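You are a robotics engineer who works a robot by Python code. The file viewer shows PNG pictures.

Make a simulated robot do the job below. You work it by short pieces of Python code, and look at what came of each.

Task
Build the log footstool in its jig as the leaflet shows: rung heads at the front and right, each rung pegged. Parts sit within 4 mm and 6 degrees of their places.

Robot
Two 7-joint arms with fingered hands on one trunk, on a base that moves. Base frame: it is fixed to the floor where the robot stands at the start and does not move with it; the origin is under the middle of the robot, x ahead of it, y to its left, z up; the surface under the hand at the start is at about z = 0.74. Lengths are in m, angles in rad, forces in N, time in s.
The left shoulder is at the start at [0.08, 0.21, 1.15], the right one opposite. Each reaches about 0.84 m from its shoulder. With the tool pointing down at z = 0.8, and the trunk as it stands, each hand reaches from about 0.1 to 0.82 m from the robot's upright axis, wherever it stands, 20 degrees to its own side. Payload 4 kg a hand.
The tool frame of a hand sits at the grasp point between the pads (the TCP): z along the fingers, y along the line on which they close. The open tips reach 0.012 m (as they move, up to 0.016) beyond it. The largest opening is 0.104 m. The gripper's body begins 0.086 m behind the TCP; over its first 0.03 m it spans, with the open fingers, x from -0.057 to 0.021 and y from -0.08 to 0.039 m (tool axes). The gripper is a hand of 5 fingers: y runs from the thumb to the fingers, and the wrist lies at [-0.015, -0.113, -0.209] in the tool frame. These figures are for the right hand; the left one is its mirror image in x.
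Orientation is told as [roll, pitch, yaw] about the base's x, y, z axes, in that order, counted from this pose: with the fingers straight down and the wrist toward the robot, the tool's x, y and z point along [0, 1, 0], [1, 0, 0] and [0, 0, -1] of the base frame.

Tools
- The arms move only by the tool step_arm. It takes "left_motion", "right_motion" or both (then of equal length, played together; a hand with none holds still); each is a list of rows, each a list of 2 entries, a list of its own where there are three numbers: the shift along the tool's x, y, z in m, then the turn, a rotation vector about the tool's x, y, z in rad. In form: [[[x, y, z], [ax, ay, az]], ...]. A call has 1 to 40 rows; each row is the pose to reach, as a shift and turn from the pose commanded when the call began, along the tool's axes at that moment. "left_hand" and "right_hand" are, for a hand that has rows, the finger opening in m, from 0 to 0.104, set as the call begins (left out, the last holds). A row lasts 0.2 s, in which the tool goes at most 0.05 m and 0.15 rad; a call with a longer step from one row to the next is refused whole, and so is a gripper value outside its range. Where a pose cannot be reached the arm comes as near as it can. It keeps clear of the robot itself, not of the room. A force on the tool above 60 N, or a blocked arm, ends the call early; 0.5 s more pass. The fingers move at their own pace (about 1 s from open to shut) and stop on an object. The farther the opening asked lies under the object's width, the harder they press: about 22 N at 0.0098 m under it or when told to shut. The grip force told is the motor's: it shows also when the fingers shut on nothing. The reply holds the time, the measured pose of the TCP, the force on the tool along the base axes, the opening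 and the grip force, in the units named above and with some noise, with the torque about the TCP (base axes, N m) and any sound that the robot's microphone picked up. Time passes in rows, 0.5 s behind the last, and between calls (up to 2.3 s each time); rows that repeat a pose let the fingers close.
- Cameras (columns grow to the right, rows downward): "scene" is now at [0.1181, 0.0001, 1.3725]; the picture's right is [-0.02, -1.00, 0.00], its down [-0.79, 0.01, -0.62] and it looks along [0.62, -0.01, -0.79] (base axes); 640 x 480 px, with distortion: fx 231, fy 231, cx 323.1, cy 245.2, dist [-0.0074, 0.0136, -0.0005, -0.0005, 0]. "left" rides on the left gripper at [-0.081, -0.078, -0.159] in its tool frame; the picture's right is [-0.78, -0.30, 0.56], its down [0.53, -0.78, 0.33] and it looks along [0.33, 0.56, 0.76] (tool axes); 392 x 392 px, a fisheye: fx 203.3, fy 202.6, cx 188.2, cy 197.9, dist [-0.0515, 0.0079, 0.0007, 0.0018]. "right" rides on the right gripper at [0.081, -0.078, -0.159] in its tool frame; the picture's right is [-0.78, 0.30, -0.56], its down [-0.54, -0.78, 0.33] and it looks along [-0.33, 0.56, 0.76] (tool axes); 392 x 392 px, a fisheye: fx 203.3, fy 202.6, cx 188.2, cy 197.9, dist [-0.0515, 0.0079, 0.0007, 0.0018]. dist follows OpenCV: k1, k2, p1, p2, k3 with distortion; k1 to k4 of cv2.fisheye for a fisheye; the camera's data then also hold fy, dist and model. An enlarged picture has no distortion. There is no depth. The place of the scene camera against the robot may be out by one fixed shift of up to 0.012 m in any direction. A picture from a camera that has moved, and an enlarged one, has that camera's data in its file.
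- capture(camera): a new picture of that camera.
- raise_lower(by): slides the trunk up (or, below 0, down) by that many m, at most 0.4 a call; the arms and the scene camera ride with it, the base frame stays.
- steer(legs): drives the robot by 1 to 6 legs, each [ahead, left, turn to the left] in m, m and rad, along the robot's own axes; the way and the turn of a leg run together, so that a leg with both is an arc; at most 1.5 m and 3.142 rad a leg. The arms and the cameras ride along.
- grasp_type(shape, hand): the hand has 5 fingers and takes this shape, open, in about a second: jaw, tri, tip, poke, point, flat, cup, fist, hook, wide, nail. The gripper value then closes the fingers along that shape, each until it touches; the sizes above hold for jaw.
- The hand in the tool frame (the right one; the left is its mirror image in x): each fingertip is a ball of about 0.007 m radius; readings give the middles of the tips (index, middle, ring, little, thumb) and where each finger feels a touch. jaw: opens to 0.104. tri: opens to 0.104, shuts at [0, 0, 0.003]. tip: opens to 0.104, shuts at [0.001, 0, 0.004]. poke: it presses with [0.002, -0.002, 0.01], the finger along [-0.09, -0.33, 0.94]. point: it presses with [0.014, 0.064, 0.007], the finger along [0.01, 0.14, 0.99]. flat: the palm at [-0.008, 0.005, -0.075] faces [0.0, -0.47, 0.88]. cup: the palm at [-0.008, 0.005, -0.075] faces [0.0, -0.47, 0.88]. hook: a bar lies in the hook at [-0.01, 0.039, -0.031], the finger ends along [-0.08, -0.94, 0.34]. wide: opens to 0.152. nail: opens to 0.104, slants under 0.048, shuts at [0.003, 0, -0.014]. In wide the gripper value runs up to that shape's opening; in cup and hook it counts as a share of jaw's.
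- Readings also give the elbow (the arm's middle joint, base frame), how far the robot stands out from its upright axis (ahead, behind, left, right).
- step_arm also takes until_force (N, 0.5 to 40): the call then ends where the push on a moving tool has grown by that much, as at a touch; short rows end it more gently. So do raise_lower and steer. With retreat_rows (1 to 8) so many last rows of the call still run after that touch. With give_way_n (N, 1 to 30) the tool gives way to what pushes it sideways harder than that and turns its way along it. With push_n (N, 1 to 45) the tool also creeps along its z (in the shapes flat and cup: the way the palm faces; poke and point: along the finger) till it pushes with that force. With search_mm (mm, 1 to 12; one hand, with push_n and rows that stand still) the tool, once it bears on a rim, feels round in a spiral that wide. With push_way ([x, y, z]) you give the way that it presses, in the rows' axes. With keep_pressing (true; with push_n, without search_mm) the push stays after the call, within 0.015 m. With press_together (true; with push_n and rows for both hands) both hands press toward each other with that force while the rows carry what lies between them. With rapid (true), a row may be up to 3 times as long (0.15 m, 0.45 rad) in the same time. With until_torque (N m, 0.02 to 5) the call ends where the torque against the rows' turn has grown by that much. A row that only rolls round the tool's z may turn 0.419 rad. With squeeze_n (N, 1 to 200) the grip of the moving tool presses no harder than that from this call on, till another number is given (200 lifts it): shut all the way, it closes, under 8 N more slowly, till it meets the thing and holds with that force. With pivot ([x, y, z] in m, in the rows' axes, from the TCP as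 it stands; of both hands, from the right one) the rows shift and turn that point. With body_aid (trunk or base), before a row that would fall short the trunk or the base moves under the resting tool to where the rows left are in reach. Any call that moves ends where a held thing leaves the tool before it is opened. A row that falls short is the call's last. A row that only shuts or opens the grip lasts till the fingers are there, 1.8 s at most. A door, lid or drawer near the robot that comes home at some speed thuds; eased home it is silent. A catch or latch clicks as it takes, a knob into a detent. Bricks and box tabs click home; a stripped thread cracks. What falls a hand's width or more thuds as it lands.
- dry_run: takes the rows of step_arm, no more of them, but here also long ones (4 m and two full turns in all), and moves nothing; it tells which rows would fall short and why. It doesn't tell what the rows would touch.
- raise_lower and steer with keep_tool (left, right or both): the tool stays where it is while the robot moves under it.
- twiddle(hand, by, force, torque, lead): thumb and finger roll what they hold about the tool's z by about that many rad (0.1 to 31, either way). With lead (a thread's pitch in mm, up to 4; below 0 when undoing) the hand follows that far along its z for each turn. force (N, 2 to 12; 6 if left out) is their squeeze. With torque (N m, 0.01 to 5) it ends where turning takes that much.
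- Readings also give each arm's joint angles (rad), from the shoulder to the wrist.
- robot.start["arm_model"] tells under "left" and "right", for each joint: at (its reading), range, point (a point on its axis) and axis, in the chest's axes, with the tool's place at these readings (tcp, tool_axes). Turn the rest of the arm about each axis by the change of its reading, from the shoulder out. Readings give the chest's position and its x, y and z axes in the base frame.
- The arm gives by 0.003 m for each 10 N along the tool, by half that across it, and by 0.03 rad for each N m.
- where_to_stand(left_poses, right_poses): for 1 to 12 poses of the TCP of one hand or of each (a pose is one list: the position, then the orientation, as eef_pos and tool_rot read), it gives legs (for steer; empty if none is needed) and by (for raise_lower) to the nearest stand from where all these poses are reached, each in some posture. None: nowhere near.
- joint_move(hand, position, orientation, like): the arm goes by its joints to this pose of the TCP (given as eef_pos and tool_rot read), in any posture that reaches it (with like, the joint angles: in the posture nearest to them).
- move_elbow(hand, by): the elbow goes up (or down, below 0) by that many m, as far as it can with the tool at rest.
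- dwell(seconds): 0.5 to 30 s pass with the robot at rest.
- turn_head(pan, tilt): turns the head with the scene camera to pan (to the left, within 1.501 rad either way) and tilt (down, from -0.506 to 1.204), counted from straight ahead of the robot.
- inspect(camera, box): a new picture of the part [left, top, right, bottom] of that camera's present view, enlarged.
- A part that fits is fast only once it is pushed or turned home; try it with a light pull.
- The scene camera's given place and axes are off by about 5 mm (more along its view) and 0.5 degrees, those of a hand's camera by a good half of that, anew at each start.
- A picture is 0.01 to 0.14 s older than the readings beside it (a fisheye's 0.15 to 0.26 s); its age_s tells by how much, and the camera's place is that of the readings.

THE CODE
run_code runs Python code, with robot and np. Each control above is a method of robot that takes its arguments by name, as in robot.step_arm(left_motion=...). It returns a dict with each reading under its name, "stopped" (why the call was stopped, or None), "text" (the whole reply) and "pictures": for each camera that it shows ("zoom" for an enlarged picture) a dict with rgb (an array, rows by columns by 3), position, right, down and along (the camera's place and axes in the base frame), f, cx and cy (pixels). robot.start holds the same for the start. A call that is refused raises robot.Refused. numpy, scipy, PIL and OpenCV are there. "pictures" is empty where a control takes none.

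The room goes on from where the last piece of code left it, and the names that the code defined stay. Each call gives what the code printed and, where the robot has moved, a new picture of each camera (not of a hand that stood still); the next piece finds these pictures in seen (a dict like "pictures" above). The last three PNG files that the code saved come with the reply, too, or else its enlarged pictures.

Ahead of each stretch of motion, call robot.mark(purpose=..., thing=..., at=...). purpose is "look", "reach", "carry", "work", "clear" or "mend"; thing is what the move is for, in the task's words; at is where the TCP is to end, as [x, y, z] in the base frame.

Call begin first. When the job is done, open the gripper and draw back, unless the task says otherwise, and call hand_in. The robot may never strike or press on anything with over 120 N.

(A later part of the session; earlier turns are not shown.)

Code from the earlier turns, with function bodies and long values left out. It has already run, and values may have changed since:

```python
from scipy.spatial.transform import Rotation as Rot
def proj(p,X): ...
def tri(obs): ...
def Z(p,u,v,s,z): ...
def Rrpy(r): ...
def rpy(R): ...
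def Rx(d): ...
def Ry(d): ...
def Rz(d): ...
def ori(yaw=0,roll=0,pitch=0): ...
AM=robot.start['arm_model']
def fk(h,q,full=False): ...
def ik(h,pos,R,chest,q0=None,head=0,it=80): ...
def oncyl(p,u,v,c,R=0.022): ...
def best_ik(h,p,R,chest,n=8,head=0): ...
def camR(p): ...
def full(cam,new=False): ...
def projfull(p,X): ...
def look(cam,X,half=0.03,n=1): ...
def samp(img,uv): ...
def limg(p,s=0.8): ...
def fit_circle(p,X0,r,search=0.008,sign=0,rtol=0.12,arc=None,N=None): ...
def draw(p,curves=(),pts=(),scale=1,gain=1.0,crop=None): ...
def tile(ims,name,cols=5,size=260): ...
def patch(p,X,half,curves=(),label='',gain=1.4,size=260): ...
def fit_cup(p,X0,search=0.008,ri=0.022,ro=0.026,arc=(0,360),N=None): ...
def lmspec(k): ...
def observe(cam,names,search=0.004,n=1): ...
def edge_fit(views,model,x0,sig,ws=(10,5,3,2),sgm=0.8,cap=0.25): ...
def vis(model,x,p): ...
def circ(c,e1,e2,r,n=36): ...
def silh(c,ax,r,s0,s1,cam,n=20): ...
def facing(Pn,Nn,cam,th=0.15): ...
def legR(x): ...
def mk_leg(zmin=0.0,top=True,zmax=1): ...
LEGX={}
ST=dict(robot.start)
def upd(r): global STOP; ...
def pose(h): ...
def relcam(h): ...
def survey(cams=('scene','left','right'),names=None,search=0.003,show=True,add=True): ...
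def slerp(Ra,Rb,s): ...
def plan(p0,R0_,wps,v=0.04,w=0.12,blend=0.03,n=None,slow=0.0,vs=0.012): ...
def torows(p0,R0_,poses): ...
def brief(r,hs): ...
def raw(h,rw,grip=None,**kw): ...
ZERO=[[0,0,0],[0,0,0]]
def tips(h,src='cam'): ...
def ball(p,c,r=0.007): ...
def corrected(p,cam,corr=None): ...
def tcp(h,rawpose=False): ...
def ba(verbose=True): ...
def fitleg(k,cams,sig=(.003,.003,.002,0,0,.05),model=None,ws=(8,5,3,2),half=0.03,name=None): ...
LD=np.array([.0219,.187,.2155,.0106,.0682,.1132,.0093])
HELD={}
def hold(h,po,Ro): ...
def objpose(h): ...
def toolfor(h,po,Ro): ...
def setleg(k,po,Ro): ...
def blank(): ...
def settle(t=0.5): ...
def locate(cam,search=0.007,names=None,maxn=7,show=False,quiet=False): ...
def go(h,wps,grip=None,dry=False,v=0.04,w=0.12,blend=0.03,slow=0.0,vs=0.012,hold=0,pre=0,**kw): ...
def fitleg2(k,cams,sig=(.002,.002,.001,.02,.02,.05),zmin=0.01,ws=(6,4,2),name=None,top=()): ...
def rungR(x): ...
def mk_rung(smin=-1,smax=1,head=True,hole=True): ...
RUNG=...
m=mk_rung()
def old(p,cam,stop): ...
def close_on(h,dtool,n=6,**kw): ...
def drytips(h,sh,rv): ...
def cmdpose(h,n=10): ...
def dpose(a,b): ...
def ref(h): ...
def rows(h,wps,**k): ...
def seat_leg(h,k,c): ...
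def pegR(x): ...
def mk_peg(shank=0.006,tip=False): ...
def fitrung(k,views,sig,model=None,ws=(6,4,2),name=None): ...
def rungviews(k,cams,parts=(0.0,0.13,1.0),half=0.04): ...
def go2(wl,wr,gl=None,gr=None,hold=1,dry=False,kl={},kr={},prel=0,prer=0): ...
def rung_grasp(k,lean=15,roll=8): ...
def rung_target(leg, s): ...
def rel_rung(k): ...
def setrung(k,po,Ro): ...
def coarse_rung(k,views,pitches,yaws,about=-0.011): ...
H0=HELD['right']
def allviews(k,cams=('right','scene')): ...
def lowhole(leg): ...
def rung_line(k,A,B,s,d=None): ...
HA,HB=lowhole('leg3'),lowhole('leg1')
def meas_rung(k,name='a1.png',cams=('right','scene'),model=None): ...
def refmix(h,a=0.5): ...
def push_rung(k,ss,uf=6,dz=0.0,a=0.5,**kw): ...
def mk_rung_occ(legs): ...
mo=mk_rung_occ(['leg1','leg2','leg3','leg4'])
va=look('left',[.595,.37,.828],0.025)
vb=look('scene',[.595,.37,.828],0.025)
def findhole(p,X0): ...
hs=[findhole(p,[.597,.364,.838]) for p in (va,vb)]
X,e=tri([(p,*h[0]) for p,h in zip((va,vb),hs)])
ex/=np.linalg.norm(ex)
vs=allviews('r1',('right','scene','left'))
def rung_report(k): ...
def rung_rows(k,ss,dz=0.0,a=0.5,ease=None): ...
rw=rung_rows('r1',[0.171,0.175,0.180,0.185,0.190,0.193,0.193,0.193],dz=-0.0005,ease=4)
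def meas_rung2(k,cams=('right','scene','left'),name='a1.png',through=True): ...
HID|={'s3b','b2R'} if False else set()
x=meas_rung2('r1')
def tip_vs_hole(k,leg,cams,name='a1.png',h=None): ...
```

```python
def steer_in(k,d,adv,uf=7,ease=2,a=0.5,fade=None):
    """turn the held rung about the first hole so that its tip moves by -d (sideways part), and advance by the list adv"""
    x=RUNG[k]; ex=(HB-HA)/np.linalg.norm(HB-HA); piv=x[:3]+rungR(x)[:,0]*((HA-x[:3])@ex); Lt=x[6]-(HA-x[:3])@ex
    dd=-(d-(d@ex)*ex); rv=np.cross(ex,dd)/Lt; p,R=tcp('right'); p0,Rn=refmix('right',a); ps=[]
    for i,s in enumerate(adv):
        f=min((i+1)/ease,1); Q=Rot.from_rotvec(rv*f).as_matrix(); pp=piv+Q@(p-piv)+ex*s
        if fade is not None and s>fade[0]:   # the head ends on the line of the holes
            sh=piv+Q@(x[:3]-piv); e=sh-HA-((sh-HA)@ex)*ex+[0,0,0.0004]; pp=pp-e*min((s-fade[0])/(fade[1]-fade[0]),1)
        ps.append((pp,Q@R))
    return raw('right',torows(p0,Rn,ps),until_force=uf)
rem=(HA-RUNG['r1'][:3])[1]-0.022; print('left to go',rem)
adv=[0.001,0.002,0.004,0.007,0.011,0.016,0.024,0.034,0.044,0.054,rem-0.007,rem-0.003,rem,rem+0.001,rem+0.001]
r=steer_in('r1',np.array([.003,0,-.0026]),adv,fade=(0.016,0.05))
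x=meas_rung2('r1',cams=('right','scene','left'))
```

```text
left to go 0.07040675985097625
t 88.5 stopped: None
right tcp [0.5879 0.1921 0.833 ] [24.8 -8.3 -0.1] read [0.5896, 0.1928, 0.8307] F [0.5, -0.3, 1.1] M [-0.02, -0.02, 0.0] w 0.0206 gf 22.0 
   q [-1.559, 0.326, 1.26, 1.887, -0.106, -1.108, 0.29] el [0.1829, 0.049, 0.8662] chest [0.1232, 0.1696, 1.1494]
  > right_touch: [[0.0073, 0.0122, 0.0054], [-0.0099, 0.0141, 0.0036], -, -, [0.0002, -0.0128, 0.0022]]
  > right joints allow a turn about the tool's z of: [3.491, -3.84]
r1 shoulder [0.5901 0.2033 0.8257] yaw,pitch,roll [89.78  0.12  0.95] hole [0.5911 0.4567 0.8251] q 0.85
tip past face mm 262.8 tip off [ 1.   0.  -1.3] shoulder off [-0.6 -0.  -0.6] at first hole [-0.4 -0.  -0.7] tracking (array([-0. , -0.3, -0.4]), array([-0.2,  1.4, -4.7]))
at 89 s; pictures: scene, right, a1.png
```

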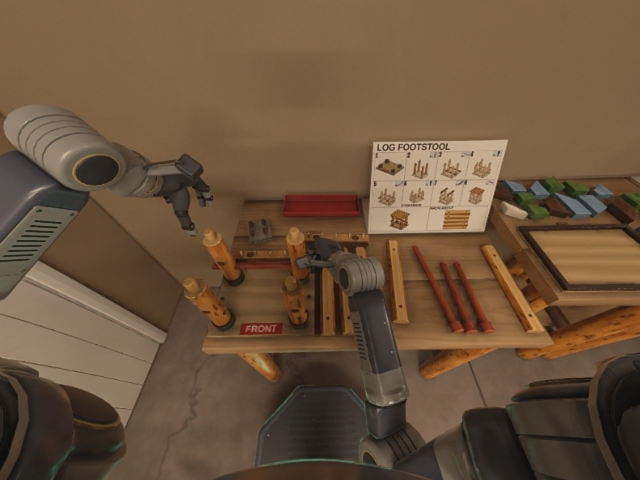

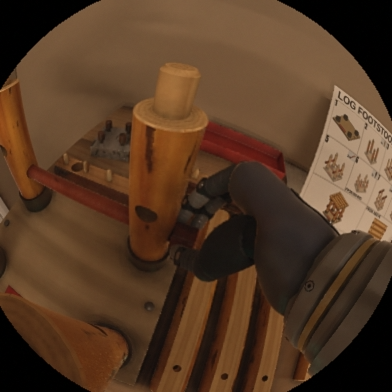

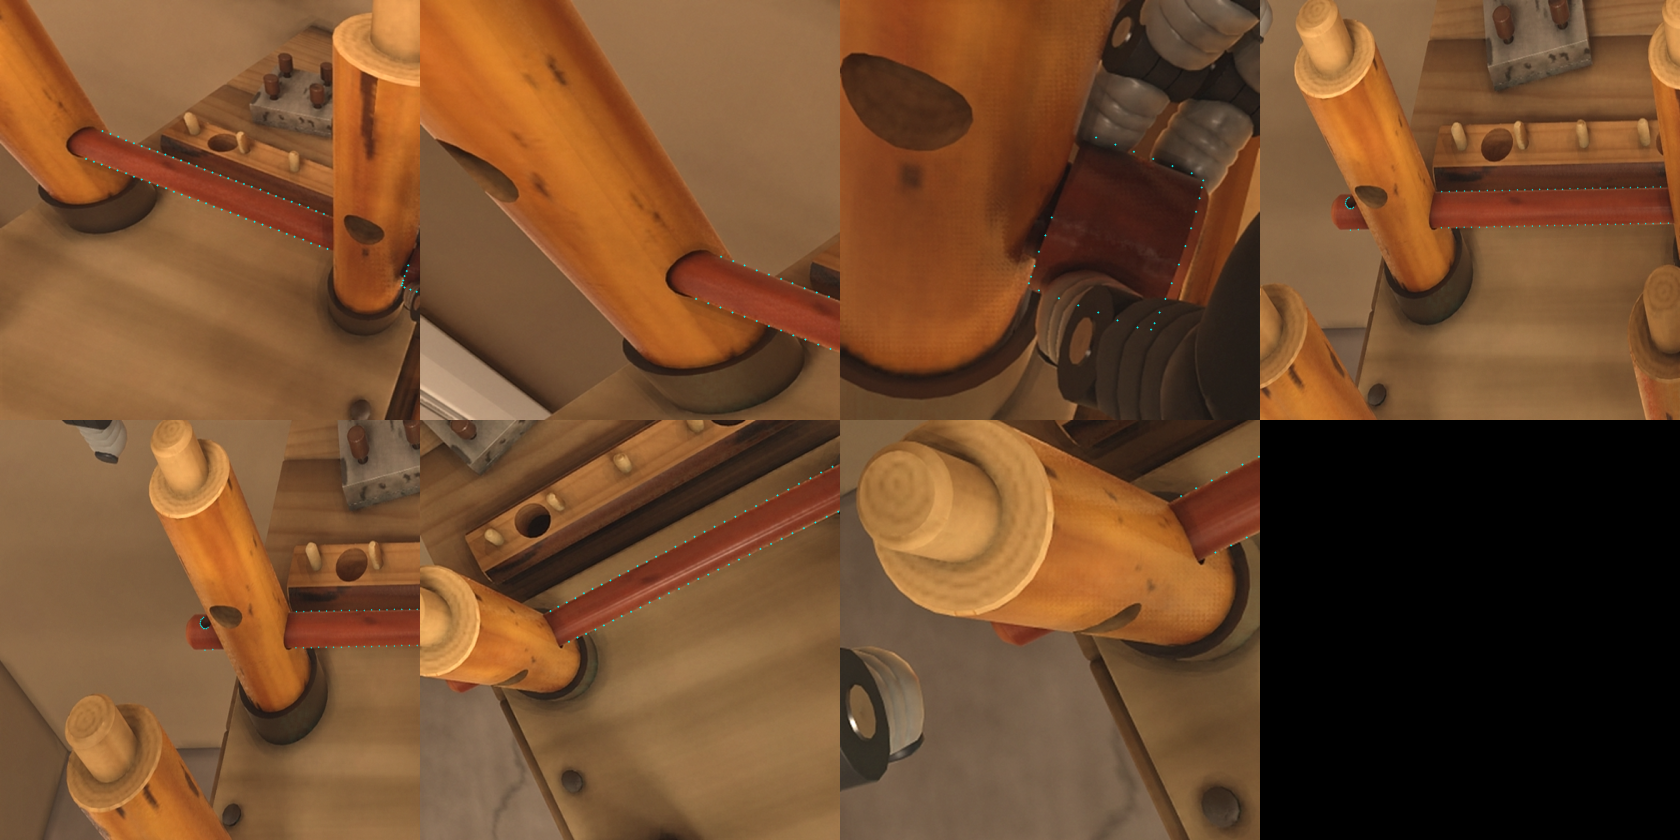

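```python
p=look('scene',[[.42,-.15,.755],[.71,-.13,.755],[.42,-.29,.755],[.66,-.29,.755]],0.01,n=2)
pt_=look('scene',[.66,-.19,.755],0.06,n=3)
tile([draw(p,[vis(m,RUNG[k],p) for k in ('r2','r3','r4')],scale=1.5,gain=1.4),draw(pt_,scale=1.5,gain=1.5)],'a1.png',2,900)
```

```text
at 89 s; pictures: a1.png
```

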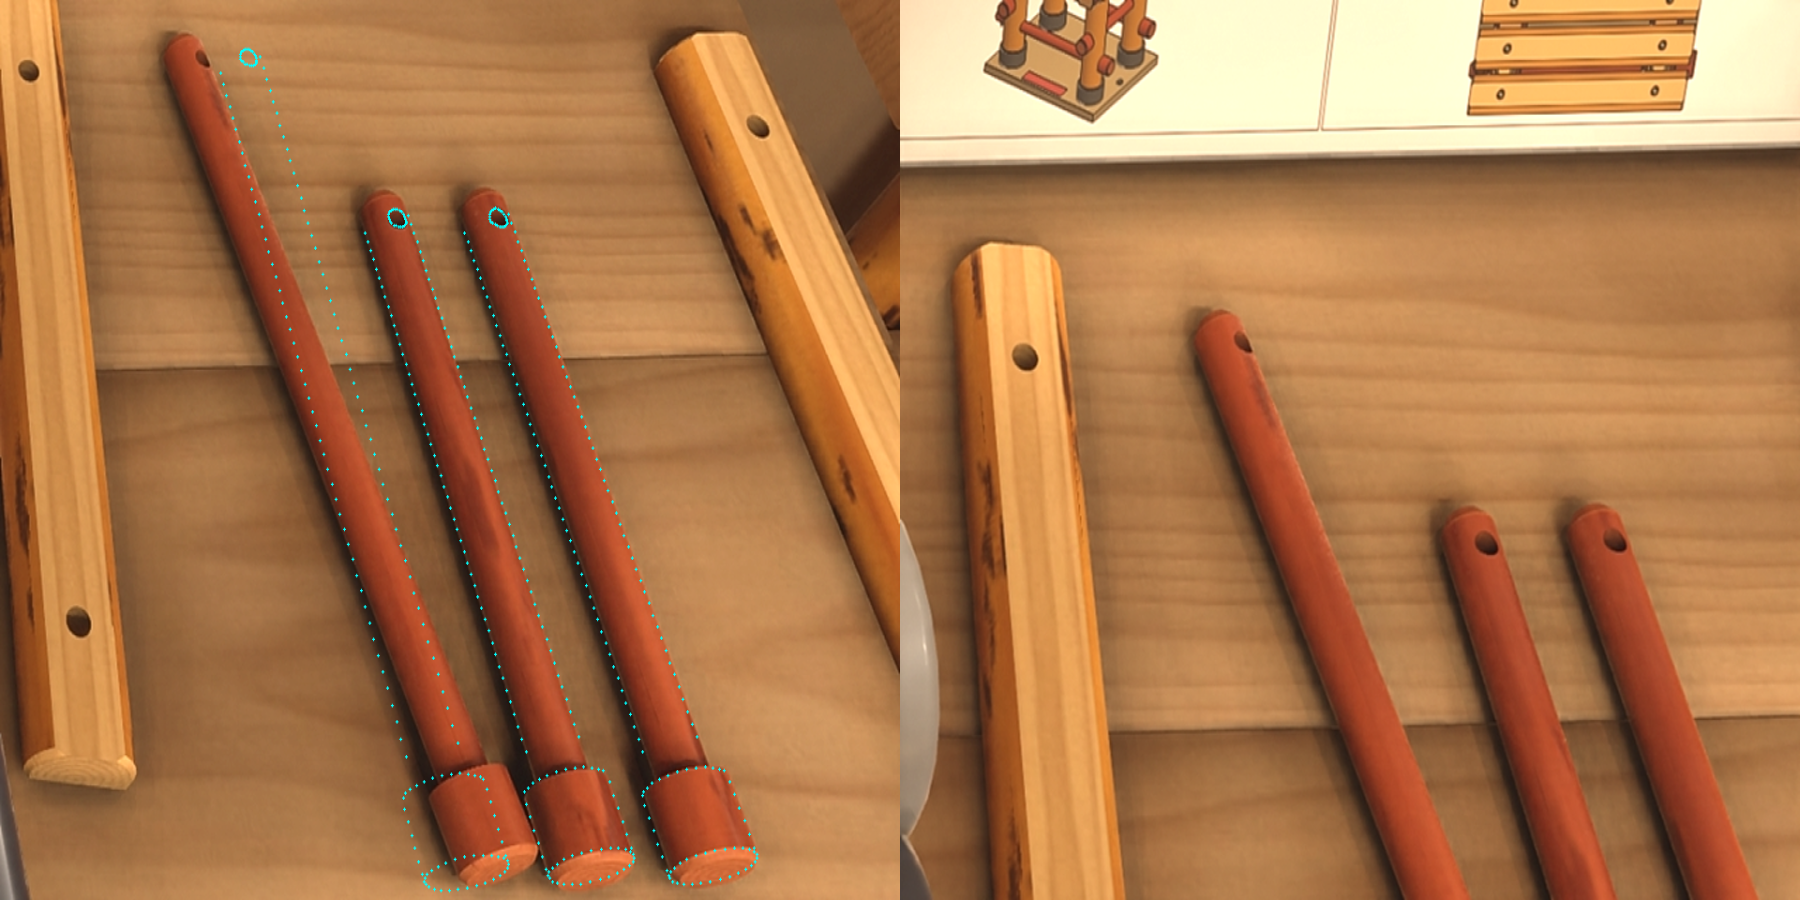

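```python
RUNG['r2'][:6]=[.441,-.191,.7552,np.radians(7.5),RUNG['r2'][4],np.radians(28)]
vs=[p,pt_,look('scene',[.694,-.158,.755],0.025,n=3)]
x=fitrung('r2',vs,[.002,.002,0,.02,0,.2],ws=(10,6,3,2),name='a1.png')
def manifold(h,pos,R,chest=None,n=14):
    chest=np.array(ST['chest position']) if chest is None else np.array(chest); lim=np.array(AM[h]['range']); out=[]
    rg=np.random.default_rng(3)
    for i in range(40):
        q=rg.uniform(lim[:,0],lim[:,1])*0.8; q[3]=1.8; q[5]=-1.2
        for k in range(40):
            p_,Rt,pts,axs=fk(h,q,True); e=np.r_[pos-chest-p_,0.3*Rot.from_matrix(R@Rt.T).as_rotvec()]
            if np.linalg.norm(e)<1e-4: break
            J=np.r_[np.cross(axs,p_-pts).T,0.3*axs.T]; dq=J.T@np.linalg.solve(J@J.T+1e-4*np.eye(6),e); q=np.clip(q+dq*min(1,0.4/np.abs(dq).max()),lim[:,0],lim[:,1])
        if np.linalg.norm(e)<1e-3: out.append((pts[3]+chest,q))
    out.sort(key=lambda a:a[0][1]); last=None
    for el,q in out:
        if last is None or np.linalg.norm(el-last)>0.05: print('   el',el.round(2),'q',q.round(2)); last=el
def shaft_grasp(k,s,lean=10,roll=8):
    x=RUNG[k]; c=x[:3]+rungR(x)@[s,0,0]; R=Rz(np.degrees(x[3]))@Rx(-roll)@ori(-90,lean)
    return c-R@[0,-0.0006,0.0035],R
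pg_r,Rg_r=shaft_grasp('r2',0.10)
for nm,(pp,RR) in {'pick':(pg_r,Rg_r),'start':(np.array([.459,.03,.83]),Ry(-8)@ori(0,10)),'mid':(np.array([.459,.17,.83]),Ry(-8)@ori(0,10)),'regrip':(np.array([.459,.05,.83]),Ry(8)@ori(0,18)),'end':(np.array([.459,.19,.83]),Ry(-18)@ori(0,18))}.items():
    print(nm); manifold('right',pp,RR)
```

```text
r2 shoulder [ 0.4415 -0.1901  0.7552] yaw,pitch,roll [ 7.61  1.07 21.5 ] hole [ 0.6922 -0.1566  0.7505] q 0.87
pick
   el [ 0.44 -0.21  1.19] q [ 0.58  1.65 -2.57  1.81 -2.22  1.32 -0.09]
   el [ 0.21 -0.19  0.89] q [ 1.36  0.49 -1.74  1.81 -0.33 -1.76  1.82]
   el [ 0.18 -0.05  0.85] q [ 1.09  0.03 -1.09  1.81 -0.73 -1.53  1.42]
   el [0.19 0.03 0.86] q [-1.42  0.22  1.61  1.81 -0.9  -1.35  1.25]
   el [0.21 0.09 0.88] q [-1.36  0.45  1.73  1.81 -1.04 -1.16  1.11]
   el [0.44 0.14 1.17] q [-0.63  1.6   2.49  1.81  1.6  -0.13 -2.7 ]
   el [0.28 0.19 0.97] q [-1.16  0.9   1.95  1.81 -1.28 -0.73  0.89]
   el [0.34 0.2  1.05] q [-1.    1.19  2.12  1.81 -1.43 -0.42  0.76]
start
   el [ 0.24 -0.31  1.02] q [ 1.37  1.09 -2.35  2.4  -0.07 -1.17  1.51]
   el [ 0.2  -0.3   0.99] q [ 1.53  0.96 -2.36  2.4  -0.06 -1.15  1.3 ]
   el [ 0.39 -0.27  1.16] q [ 0.85  1.55 -2.49  2.4  -0.08 -1.22  2.24]
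   el [ 0.13 -0.24  0.94] q [-1.28 -0.73  0.69  2.4  -0.04 -1.14  0.94]
   el [ 0.09 -0.19  0.91] q [-1.01 -0.6   0.55  2.4  -0.02 -1.13  0.7 ]
   el [ 0.06 -0.11  0.89] q [-0.51 -0.49  0.24  2.4   0.   -1.13  0.39]
   el [ 0.05 -0.06  0.89] q [-0.13 -0.47 -0.03  2.4   0.02 -1.13  0.2 ]
   el [ 0.04 -0.01  0.9 ] q [ 0.23 -0.5  -0.29  2.4   0.03 -1.13  0.01]
   el [0.05 0.05 0.91] q [ 0.58 -0.58 -0.51  2.4   0.05 -1.14 -0.2 ]
   el [0.06 0.11 0.93] q [ 0.87 -0.69 -0.66  2.4   0.06 -1.15 -0.43]
   el [0.11 0.2  0.99] q [-1.87  0.96  2.36  2.4   0.08 -1.18 -0.86]
   el [0.16 0.24 1.04] q [ 1.49 -1.15 -0.79  2.4   0.08 -1.2  -1.15]
   el [0.29 0.24 1.16] q [-1.22  1.54  2.48  2.4   0.07 -1.24 -1.75]
mid
   el [ 0.37 -0.17  0.93] q [ 0.55  0.74 -1.95  2.19 -0.11 -1.68  1.6 ]
   el [ 0.26 -0.14  0.87] q [ 0.87  0.35 -2.01  2.19 -0.35 -1.59  1.19]
   el [ 0.19 -0.1   0.85] q [-1.54 -0.14  0.55  2.19 -0.48 -1.48  0.95]
   el [ 0.14 -0.07  0.86] q [-0.22 -0.15 -0.66  2.19 -0.55 -1.39  0.8 ]
   el [ 0.1  -0.03  0.87] q [ 0.34 -0.31 -1.11  2.19 -0.62 -1.28  0.63]
   el [0.06 0.03 0.89] q [ 0.57 -0.53 -1.2   2.19 -0.67 -1.14  0.42]
   el [0.02 0.12 0.97] q [ 0.81 -0.91 -1.16  2.19 -0.68 -0.88  0.05]
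   el [0.02 0.17 1.04] q [ 0.94 -1.15 -1.09  2.19 -0.61 -0.72 -0.25]
regrip
   el [ 0.36 -0.29  1.18] q [ 0.94  1.64 -2.24  2.31  0.45 -0.82  2.01]
   el [ 0.4  -0.25  1.24] q [ 0.77  1.83 -2.39  2.31 -2.82  0.72 -0.8 ]
   el [ 0.18 -0.22  0.91] q [ 1.58  0.6  -1.98  2.31  0.45 -1.41  0.84]
   el [ 0.15 -0.15  0.87] q [-1.31 -0.37  1.05  2.31  0.36 -1.51  0.6 ]
   el [ 0.14 -0.08  0.86] q [-0.73 -0.19  0.6   2.31  0.27 -1.58  0.38]
   el [ 0.13 -0.03  0.86] q [ 0.25 -0.16 -0.3   2.31  0.18 -1.62  0.21]
   el [0.13 0.03 0.86] q [ 0.96 -0.27 -0.91  2.31  0.09 -1.65  0.03]
   el [0.14 0.08 0.88] q [ 1.26 -0.44 -1.1   2.31 -0.01 -1.65 -0.16]
   el [0.16 0.14 0.92] q [-1.7   0.65  1.98  2.31 -0.13 -1.64 -0.39]
   el [0.38 0.17 1.27] q [-0.81  1.91  2.48  2.31 -0.55 -1.04 -1.81]
   el [0.17 0.18 0.94] q [ 1.53 -0.79 -1.17  2.31 -0.2  -1.61 -0.54]
   el [0.29 0.25 1.13] q [-1.23  1.45  2.14  2.31 -0.48 -1.35 -1.24]
end
   el [ 0.33 -0.18  0.92] q [ 0.72  0.65 -2.21  2.17 -0.47 -1.5   1.7 ]
   el [ 0.39 -0.17  0.95] q [ 0.53  0.83 -2.19  2.17 -0.36 -1.58  1.9 ]
   el [ 0.24 -0.17  0.88] q [ 1.16  0.41 -2.42  2.17 -0.6  -1.33  1.42]
   el [ 0.18 -0.15  0.87] q [-1.45 -0.3   0.33  2.17 -0.66 -1.21  1.24]
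   el [ 0.12 -0.11  0.87] q [-0.69 -0.29 -0.28  2.17 -0.69 -1.08  1.06]
   el [ 0.08 -0.08  0.88] q [-0.2  -0.37 -0.65  2.17 -0.7  -0.96  0.9 ]
   el [ 0.04 -0.03  0.9 ] q [ 0.18 -0.54 -0.87  2.17 -0.68 -0.81  0.67]
   el [0.   0.04 0.94] q [ 0.45 -0.75 -0.95  2.17 -0.58 -0.65  0.34]
   el [-0.01  0.1   0.99] q [ 0.66 -0.97 -0.95  2.17 -0.36 -0.53 -0.08]
   el [0.12 0.24 1.19] q [-1.82  1.64  2.53  2.17 -2.52  0.71  1.34]
at 89 s; pictures: a1.png
```

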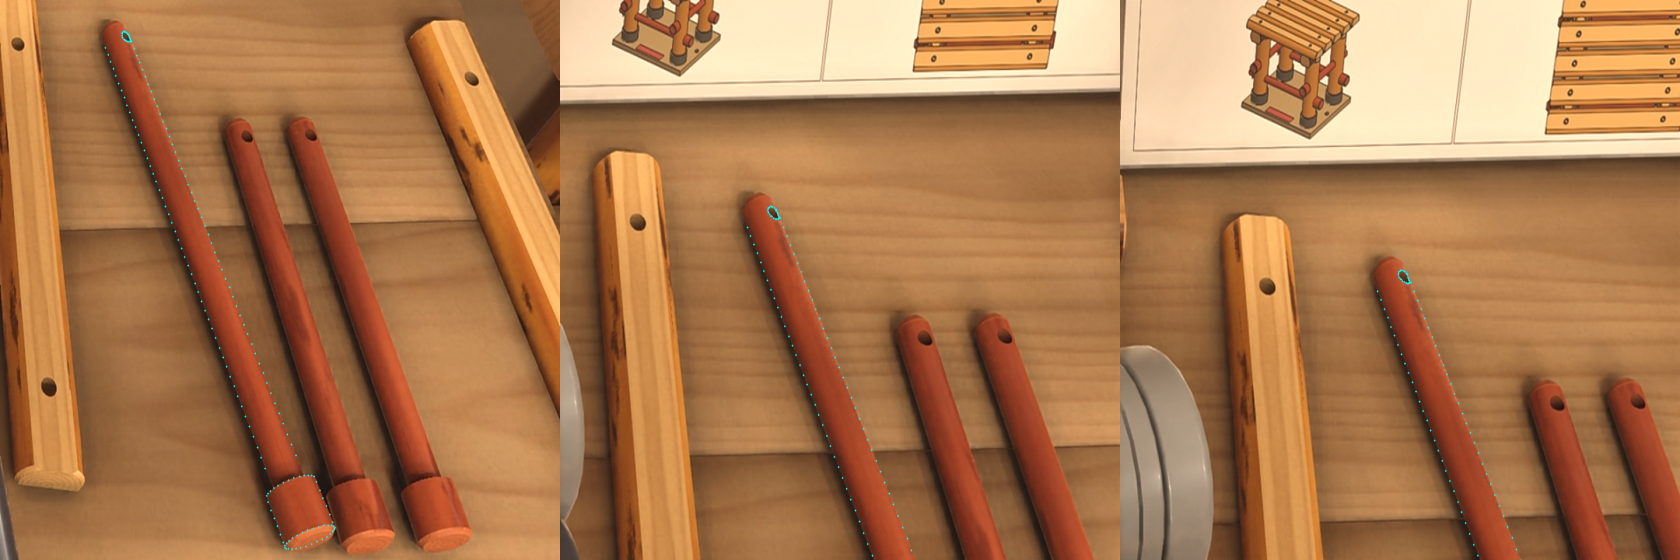

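```python
locate('left',quiet=True)
for k in ('leg4','leg2'):
    LEGX[k][3:5]=0; x=fitleg2(k,('scene','left') if k=='leg4' else ('scene',),sig=(.0005,.0005,.0005,.003,.003,.03),zmin=0.035,top=('scene',))
p0,Rn=tcp('right')
pg_r,Rg_r=shaft_grasp('r2',0.10,lean=8,roll=8)
WPa=[(p0+[0,-0.03,0.035],Rn),(p0+[-0.02,-0.2,0.04],slerp(Rn,Rg_r,0.55)),(pg_r+[0,0,0.06],Rg_r),(pg_r+[0,0,0.017],Rg_r)]
seq=WPa+[(pg_r,Rg_r),(pg_r+[0,0,0.06],Rg_r),(np.array([.459,.03,.83]),Ry(-14)@ori(0,9)),(np.array([.459,.17,.83]),Ry(-14)@ori(0,9)),(np.array([.459,.06,.83]),Ry(0)@ori(0,16)),(np.array([.459,.06,.83]),Ry(-16)@ori(0,16)),(np.array([.459,.195,.83]),Ry(-16)@ori(0,16))]
pl_=plan(p0,Rn,seq,v=0.05,w=0.15,blend=0.005,n=40); print(robot.dry_run(right_motion=torows(p0,Rn,pl_))['text'].split('\n')[0]); blank()
```

```text
leg4 [0.4584 0.2254 0.7578] tilt [0.05 0.04] yaw -0.2 q 0.86
leg2 [0.4593 0.4251 0.7575] tilt [-0.01 -0.  ] yaw -0.3 q 0.84
every row is in reach
at 89 s; pictures: scene, a1.png
```

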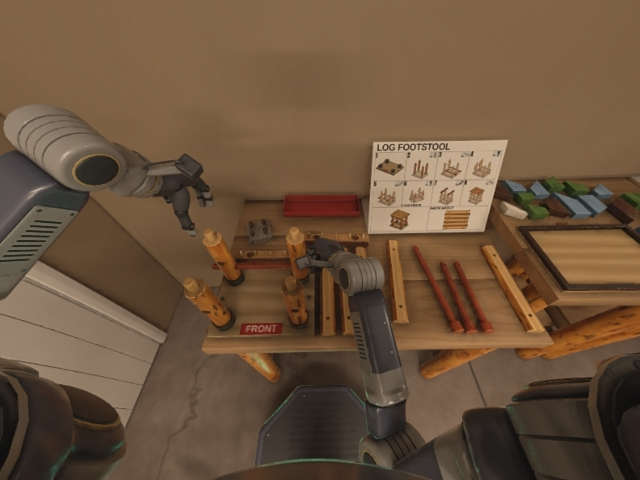

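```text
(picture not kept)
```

```python
robot.mark(purpose='clear',thing='long rung',at=(p0+[0,-0.035,0.03]).tolist())
r=raw('right',[ZERO],grip=0.042)
robot.mark(purpose='reach',thing='long rung',at=pg_r.tolist())
WPa=[(p0+[0,-0.035,0.025],Rn),(p0+[-0.02,-0.2,0.035],slerp(Rn,Rg_r,0.55)),(pg_r+[0,0.01,0.075],Rg_r),(pg_r+[0,0,0.04],Rg_r)]
r=go('right',WPa,blend=0.025,hold=2)
locate('right');locate('scene',quiet=True)
x=fitrung('r2',rungviews('r2',('right',),(0.0,0.1,0.17,1.0))+rungviews('r2',('scene',),(1.0,)),[.001,.001,.0003,.005,0,.1],name='a1.png')
x=fitrung('r1',[look('scene',RUNG['r1'][:3],0.03),look('scene',RUNG['r1'][:3]+[0,0.25,0],0.03),look('scene',RUNG['r1'][:3]+[0,0.12,0],0.06)],[.0005,.002,.0005,.002,.002,.1],model=mo,name='a2.png')
```

```text
t 90.0 stopped: None
right tcp [0.5882 0.1916 0.8316] [24.9 -8.2 -0.1] read [0.5906, 0.1931, 0.8301] F [0.1, -0.2, -0.7] M [-0.03, 0.02, 0.03] w 0.0427 gf 0.0 
   q [-1.559, 0.328, 1.258, 1.887, -0.11, -1.107, 0.291] el [0.1829, 0.049, 0.8662] chest [0.1233, 0.1698, 1.1494]
  > right joints allow a turn about the tool's z of: [3.491, -3.84]
t 94.0 stopped: None
right tcp [ 0.5404 -0.1763  0.7963] [  8.   -8.  -82.5] read [0.5414, -0.1757, 0.7958] F [0.3, 0.6, 1.0] M [0.0, 0.03, -0.03] w 0.0427 gf 0.0 
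   q [-1.211, 0.424, 1.494, 1.876, -1.038, -1.34, 1.035] el [0.2243, 0.0789, 0.8772] chest [0.1234, 0.1695, 1.1498]
  > right joints allow a turn about the tool's z of: [2.793, -3.316]
  NOT located right ['s4f', 's5b']
r2 shoulder [ 0.4424 -0.1895  0.7544] yaw,pitch,roll [ 7.71  1.07 20.77] hole [ 0.6931 -0.1555  0.7496] q 0.62
r1 shoulder [0.5904 0.2036 0.8249] yaw,pitch,roll [89.74  0.07 -1.7 ] hole [0.5915 0.457  0.8246] q 0.86
at 94 s; pictures: scene, right, a1.png, a2.png
```

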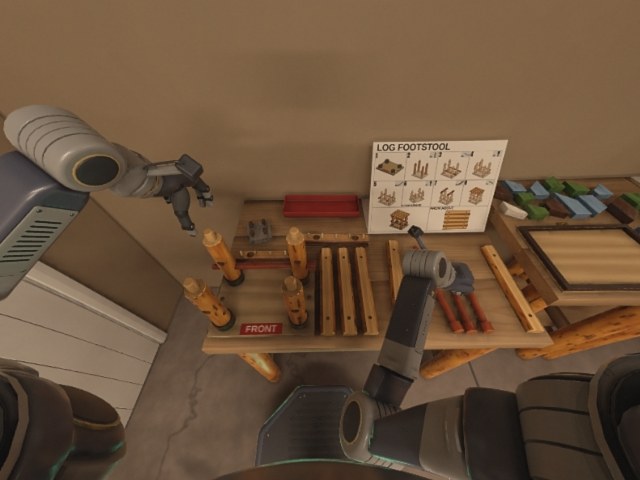

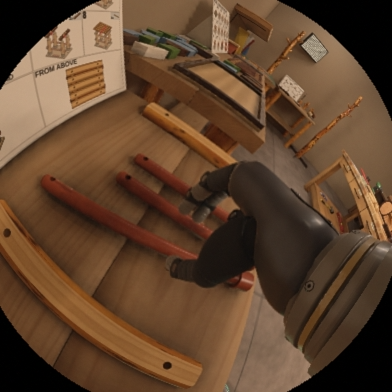

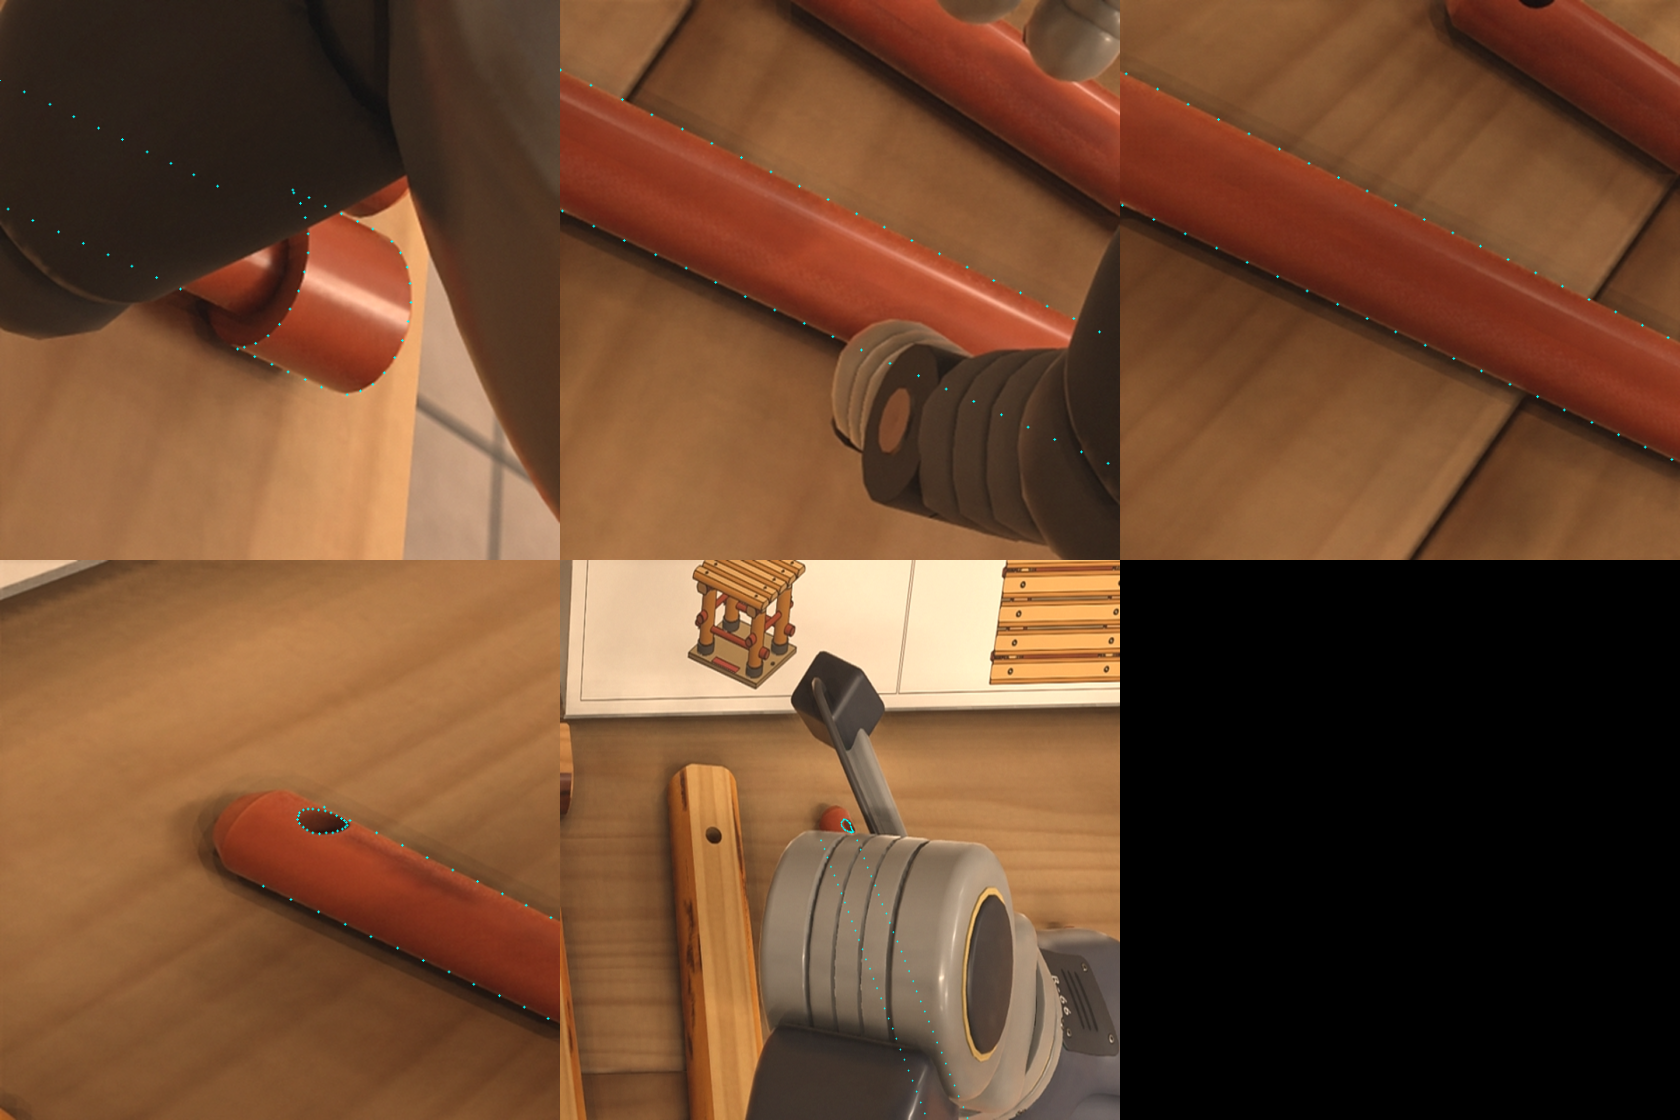

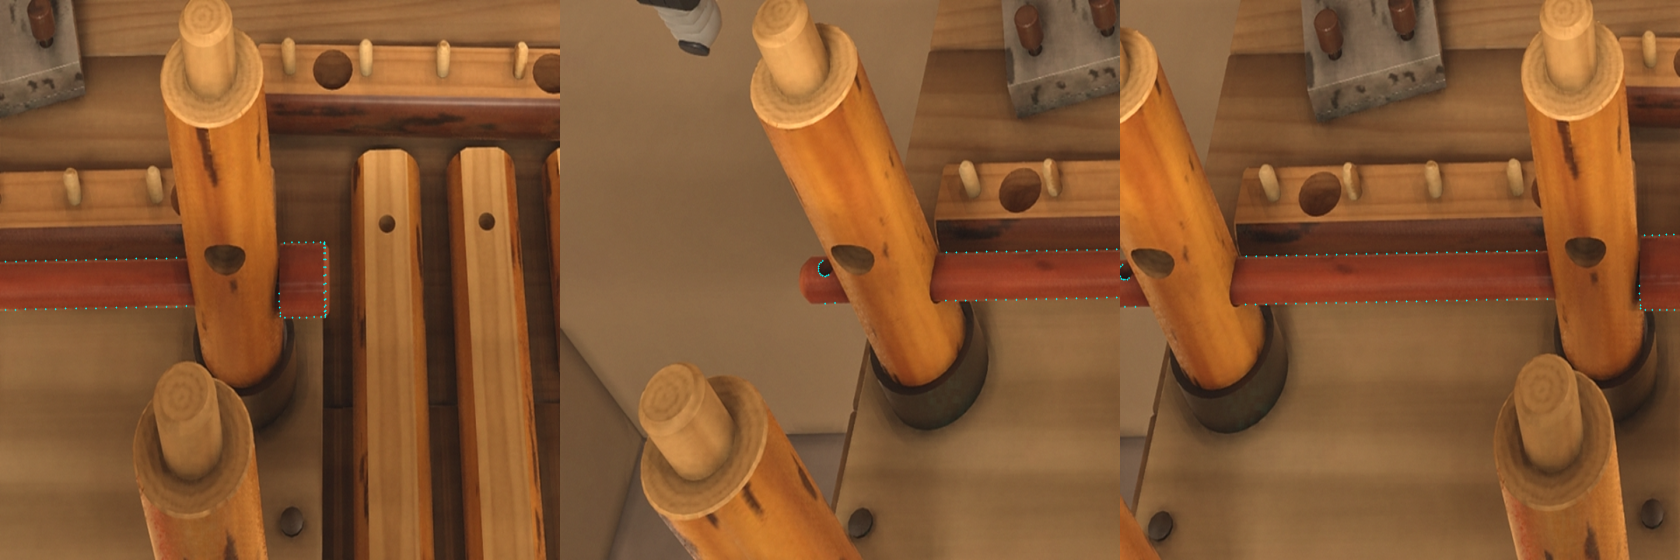

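```python
pg_r,Rg_r=shaft_grasp('r2',0.10,lean=8,roll=8)
p0,Rn=ref('right')
ps=[(pg_r+[0,0,dz],Rg_r) for dz in (0.036,0.028,0.019,0.011,0.005,0.0015,0,0,0)]
r=raw('right',torows(p0,Rn,ps),grip=0.026)
def rel_shaft(k,s):
    x=RUNG[k]; Ro=Rz(np.degrees(x[3]))@Ry(np.degrees(x[4])); d=((tips('right')-x[:3]-Ro@[s,0,0])@Ro*1000).round(1)[[0,1,4]]; print('tips (along,left,up) mm',d.tolist()); return d
x=fitrung('r2',rungviews('r2',('right',),(0.11,0.17,1.0)),[.001,.001,.001,.005,0.002,.1],name='a1.png'); d=rel_shaft('r2',0.10)
```

```text
t 95.9 stopped: None
right tcp [ 0.5414 -0.1768  0.7554] [  7.9  -8.1 -82.5] read [0.542, -0.1759, 0.7554] F [-0.4, 0.7, -0.1] M [0.0, 0.03, 0.01] w 0.0275 gf 0.0 
   q [-1.319, 0.356, 1.599, 1.784, -1.004, -1.279, 1.161] el [0.2064, 0.0646, 0.8684] chest [0.1233, 0.1694, 1.1498]
  > right joints allow a turn about the tool's z of: [2.793, -3.142]
r2 shoulder [ 0.4422 -0.1889  0.7544] yaw,pitch,roll [ 7.66  0.93 14.24] hole [ 0.6929 -0.1552  0.7503] q 0.87
tips (along,left,up) mm [[9.5, -21.4, 2.0], [-7.8, -21.1, -0.1], [-0.1, 19.9, -2.2]]
at 96 s; pictures: scene, right, a1.png
```

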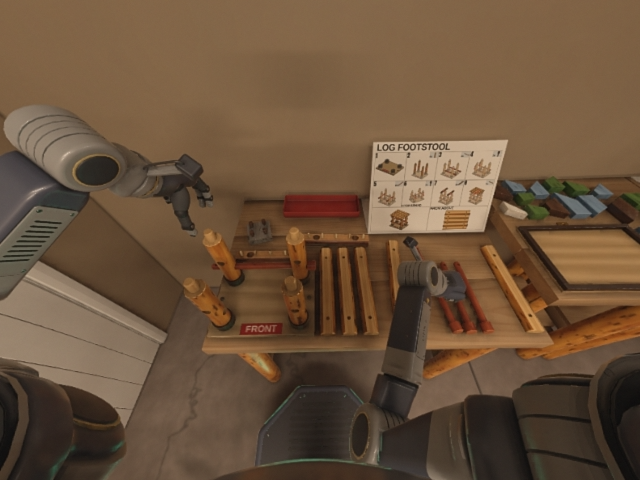

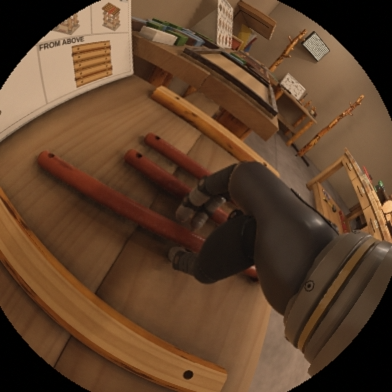

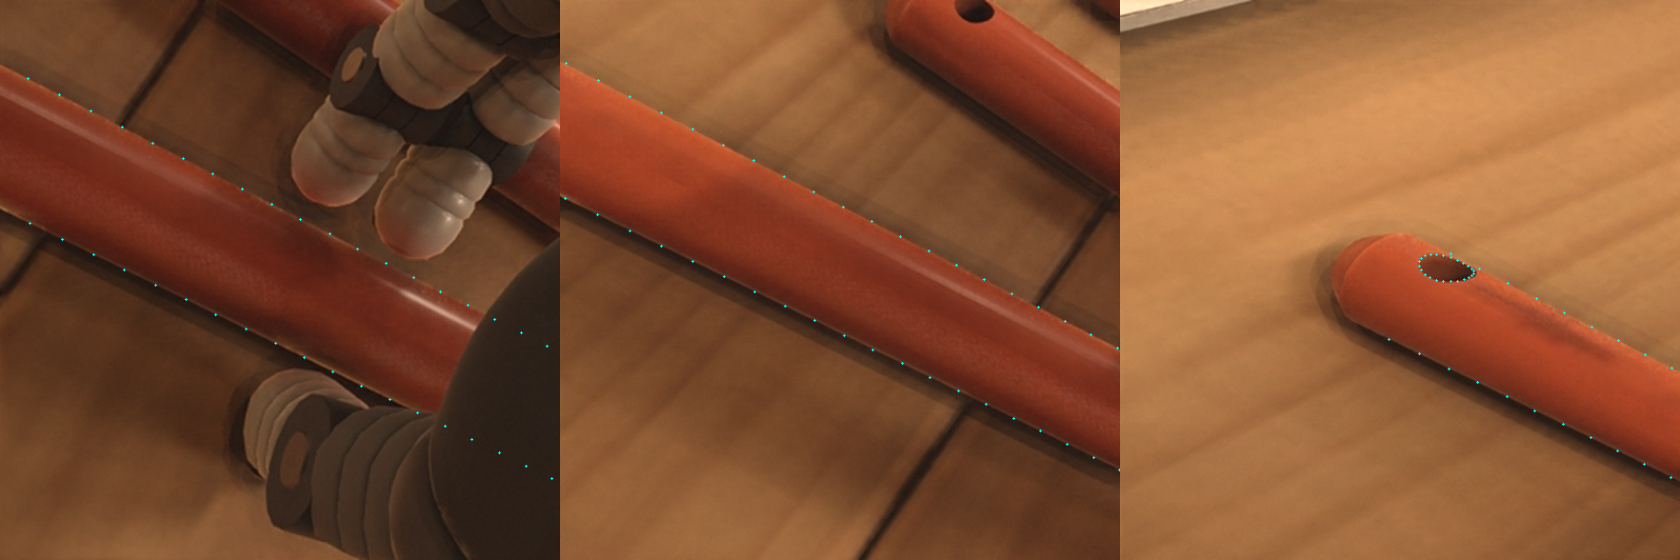

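```python
R=tcp('right')[1]
r=close_on('right',R.T@np.array([0,0.0005,0]),n=4)
x=fitrung('r2',rungviews('r2',('right',),(0.11,0.17,1.0)),[.0005,.001,.001,.01,0.004,.15]); d=rel_shaft('r2',0.10)
hold('right',x[:3],rungR(x))
HA,HB=lowhole('leg4'),lowhole('leg2'); HA[2]=HB[2]=0.8258; print(HA,HB)
KEEP=np.degrees(x[5])*0.4   # part of the roll is left for the second grip
po,Ro=rung_line('r2',HA,HB,-0.008); a0=toolfor('right',po,Ro@Rx(KEEP)); print(a0[0],np.degrees(rpy(a0[1])))
p0,Rn=tcp('right')
WP=[(p0+[0,0,0.065],Rn),(a0[0]+[0.008,-0.03,0.004],Rz(-6)@a0[1]),a0]
go('right',WP,dry=True)
robot.mark(purpose='carry',thing='long rung',at=a0[0].tolist())
r=go('right',WP,w=0.11,blend=0.025,hold=2)
def rviews(k,cams,s0):
    x=RUNG[k]; ex=rungR(x)[:,0]; vs=[]
    for cam in cams:
        vs.append(look(cam,[x[:3]+ex*s0,x[:3]+ex*x[10]],0.02)); vs.append(look(cam,x[:3]+ex*x[10],0.025))
        if cam!='right': vs.append(look(cam,x[:3]+ex*0.02,0.04))
    return [v for v in vs if v is not None]
locate('right');locate('scene',quiet=True)
setrung('r2',*objpose('right'))
x=fitrung('r2',rviews('r2',('right','scene'),0.12),[.001,.001,.001,.02,.02,.1],model=mo,ws=(14,8,4,2),name='a1.png'); hold('right',x[:3],rungR(x)); rung_report('r2')
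```

```text
t 97.6 stopped: None
right tcp [ 0.5426 -0.1756  0.7562] [  8.   -8.2 -82.6] read [0.5431, -0.1745, 0.7559] F [0.9, 0.1, 0.7] M [0.0, 0.03, -0.01] w 0.0119 gf 21.6 
   q [-1.312, 0.358, 1.593, 1.78, -1.007, -1.278, 1.162] el [0.2092, 0.0635, 0.8688] chest [0.1233, 0.1694, 1.1497]
  > right_touch: [[0.009, 0.0085, 0.0034], [-0.0095, 0.0081, 0.0029], -, -, [0.0, -0.0089, 0.0013]]
  > right joints allow a turn about the tool's z of: [2.793, -3.142]
r2 shoulder [ 0.4421 -0.189   0.753 ] yaw,pitch,roll [7.4  0.97 5.14] hole [ 0.693  -0.1565  0.7487] q 0.41
tips (along,left,up) mm [[10.8, -12.8, 4.2], [-7.8, -12.6, 1.8], [1.3, 13.4, 1.1]]
[0.4584 0.2254 0.8258] [0.4593 0.4251 0.8258]
[0.4569 0.0338 0.8307] [  9.032  -11.2336  -0.3811]
16 rows; every row is in reach
t 102.4 stopped: None
right tcp [0.4559 0.0329 0.8309] [  9.1 -11.3  -0.2] read [0.4565, 0.0335, 0.8298] F [0.2, 0.8, -0.4] M [-0.02, 0.0, 0.02] w 0.012 gf 22.4 
   q [-1.325, -0.782, 0.599, 2.412, -0.216, -1.114, 1.086] el [0.135, -0.2559, 0.9471] chest [0.1224, 0.1684, 1.1491]
  > right_touch: [[0.0089, 0.0083, 0.0041], [-0.009, 0.0079, 0.0027], -, -, [-0.0014, -0.0097, 0.0022]]
  > right joints allow a turn about the tool's z of: [1.047, -0.524]
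  located right ['s2f', 's3f', 's2b', 's3b', 's1b', 'b2R', 'b2L'] [0.3 0.8 0.9] [-0.5  2.  -0.4] err [0.04 0.1  0.08 0.08 0.08 0.11 0.04]
    tcp [0.4559 0.0336 0.8316] minus given [-0.   0.6  0.7] minus read [-0.6  0.1  1.8] rot-read [ 1.9  0.2 -2. ]
r2 shoulder [ 0.4555 -0.067   0.8309] yaw,pitch,roll [90.22  0.91 14.18] hole [0.4545 0.1859 0.8269] q 0.71
tip past face mm -7.7 tip off [-3.8  0.   1. ] shoulder off [-1.6  0.   5.1] at first hole [-4.   0.   0.5] tracking (array([-0.3, -0.2, -1. ]), array([-2.1,  0.2,  4.1]))
at 102 s; pictures: scene, right, a1.png
```

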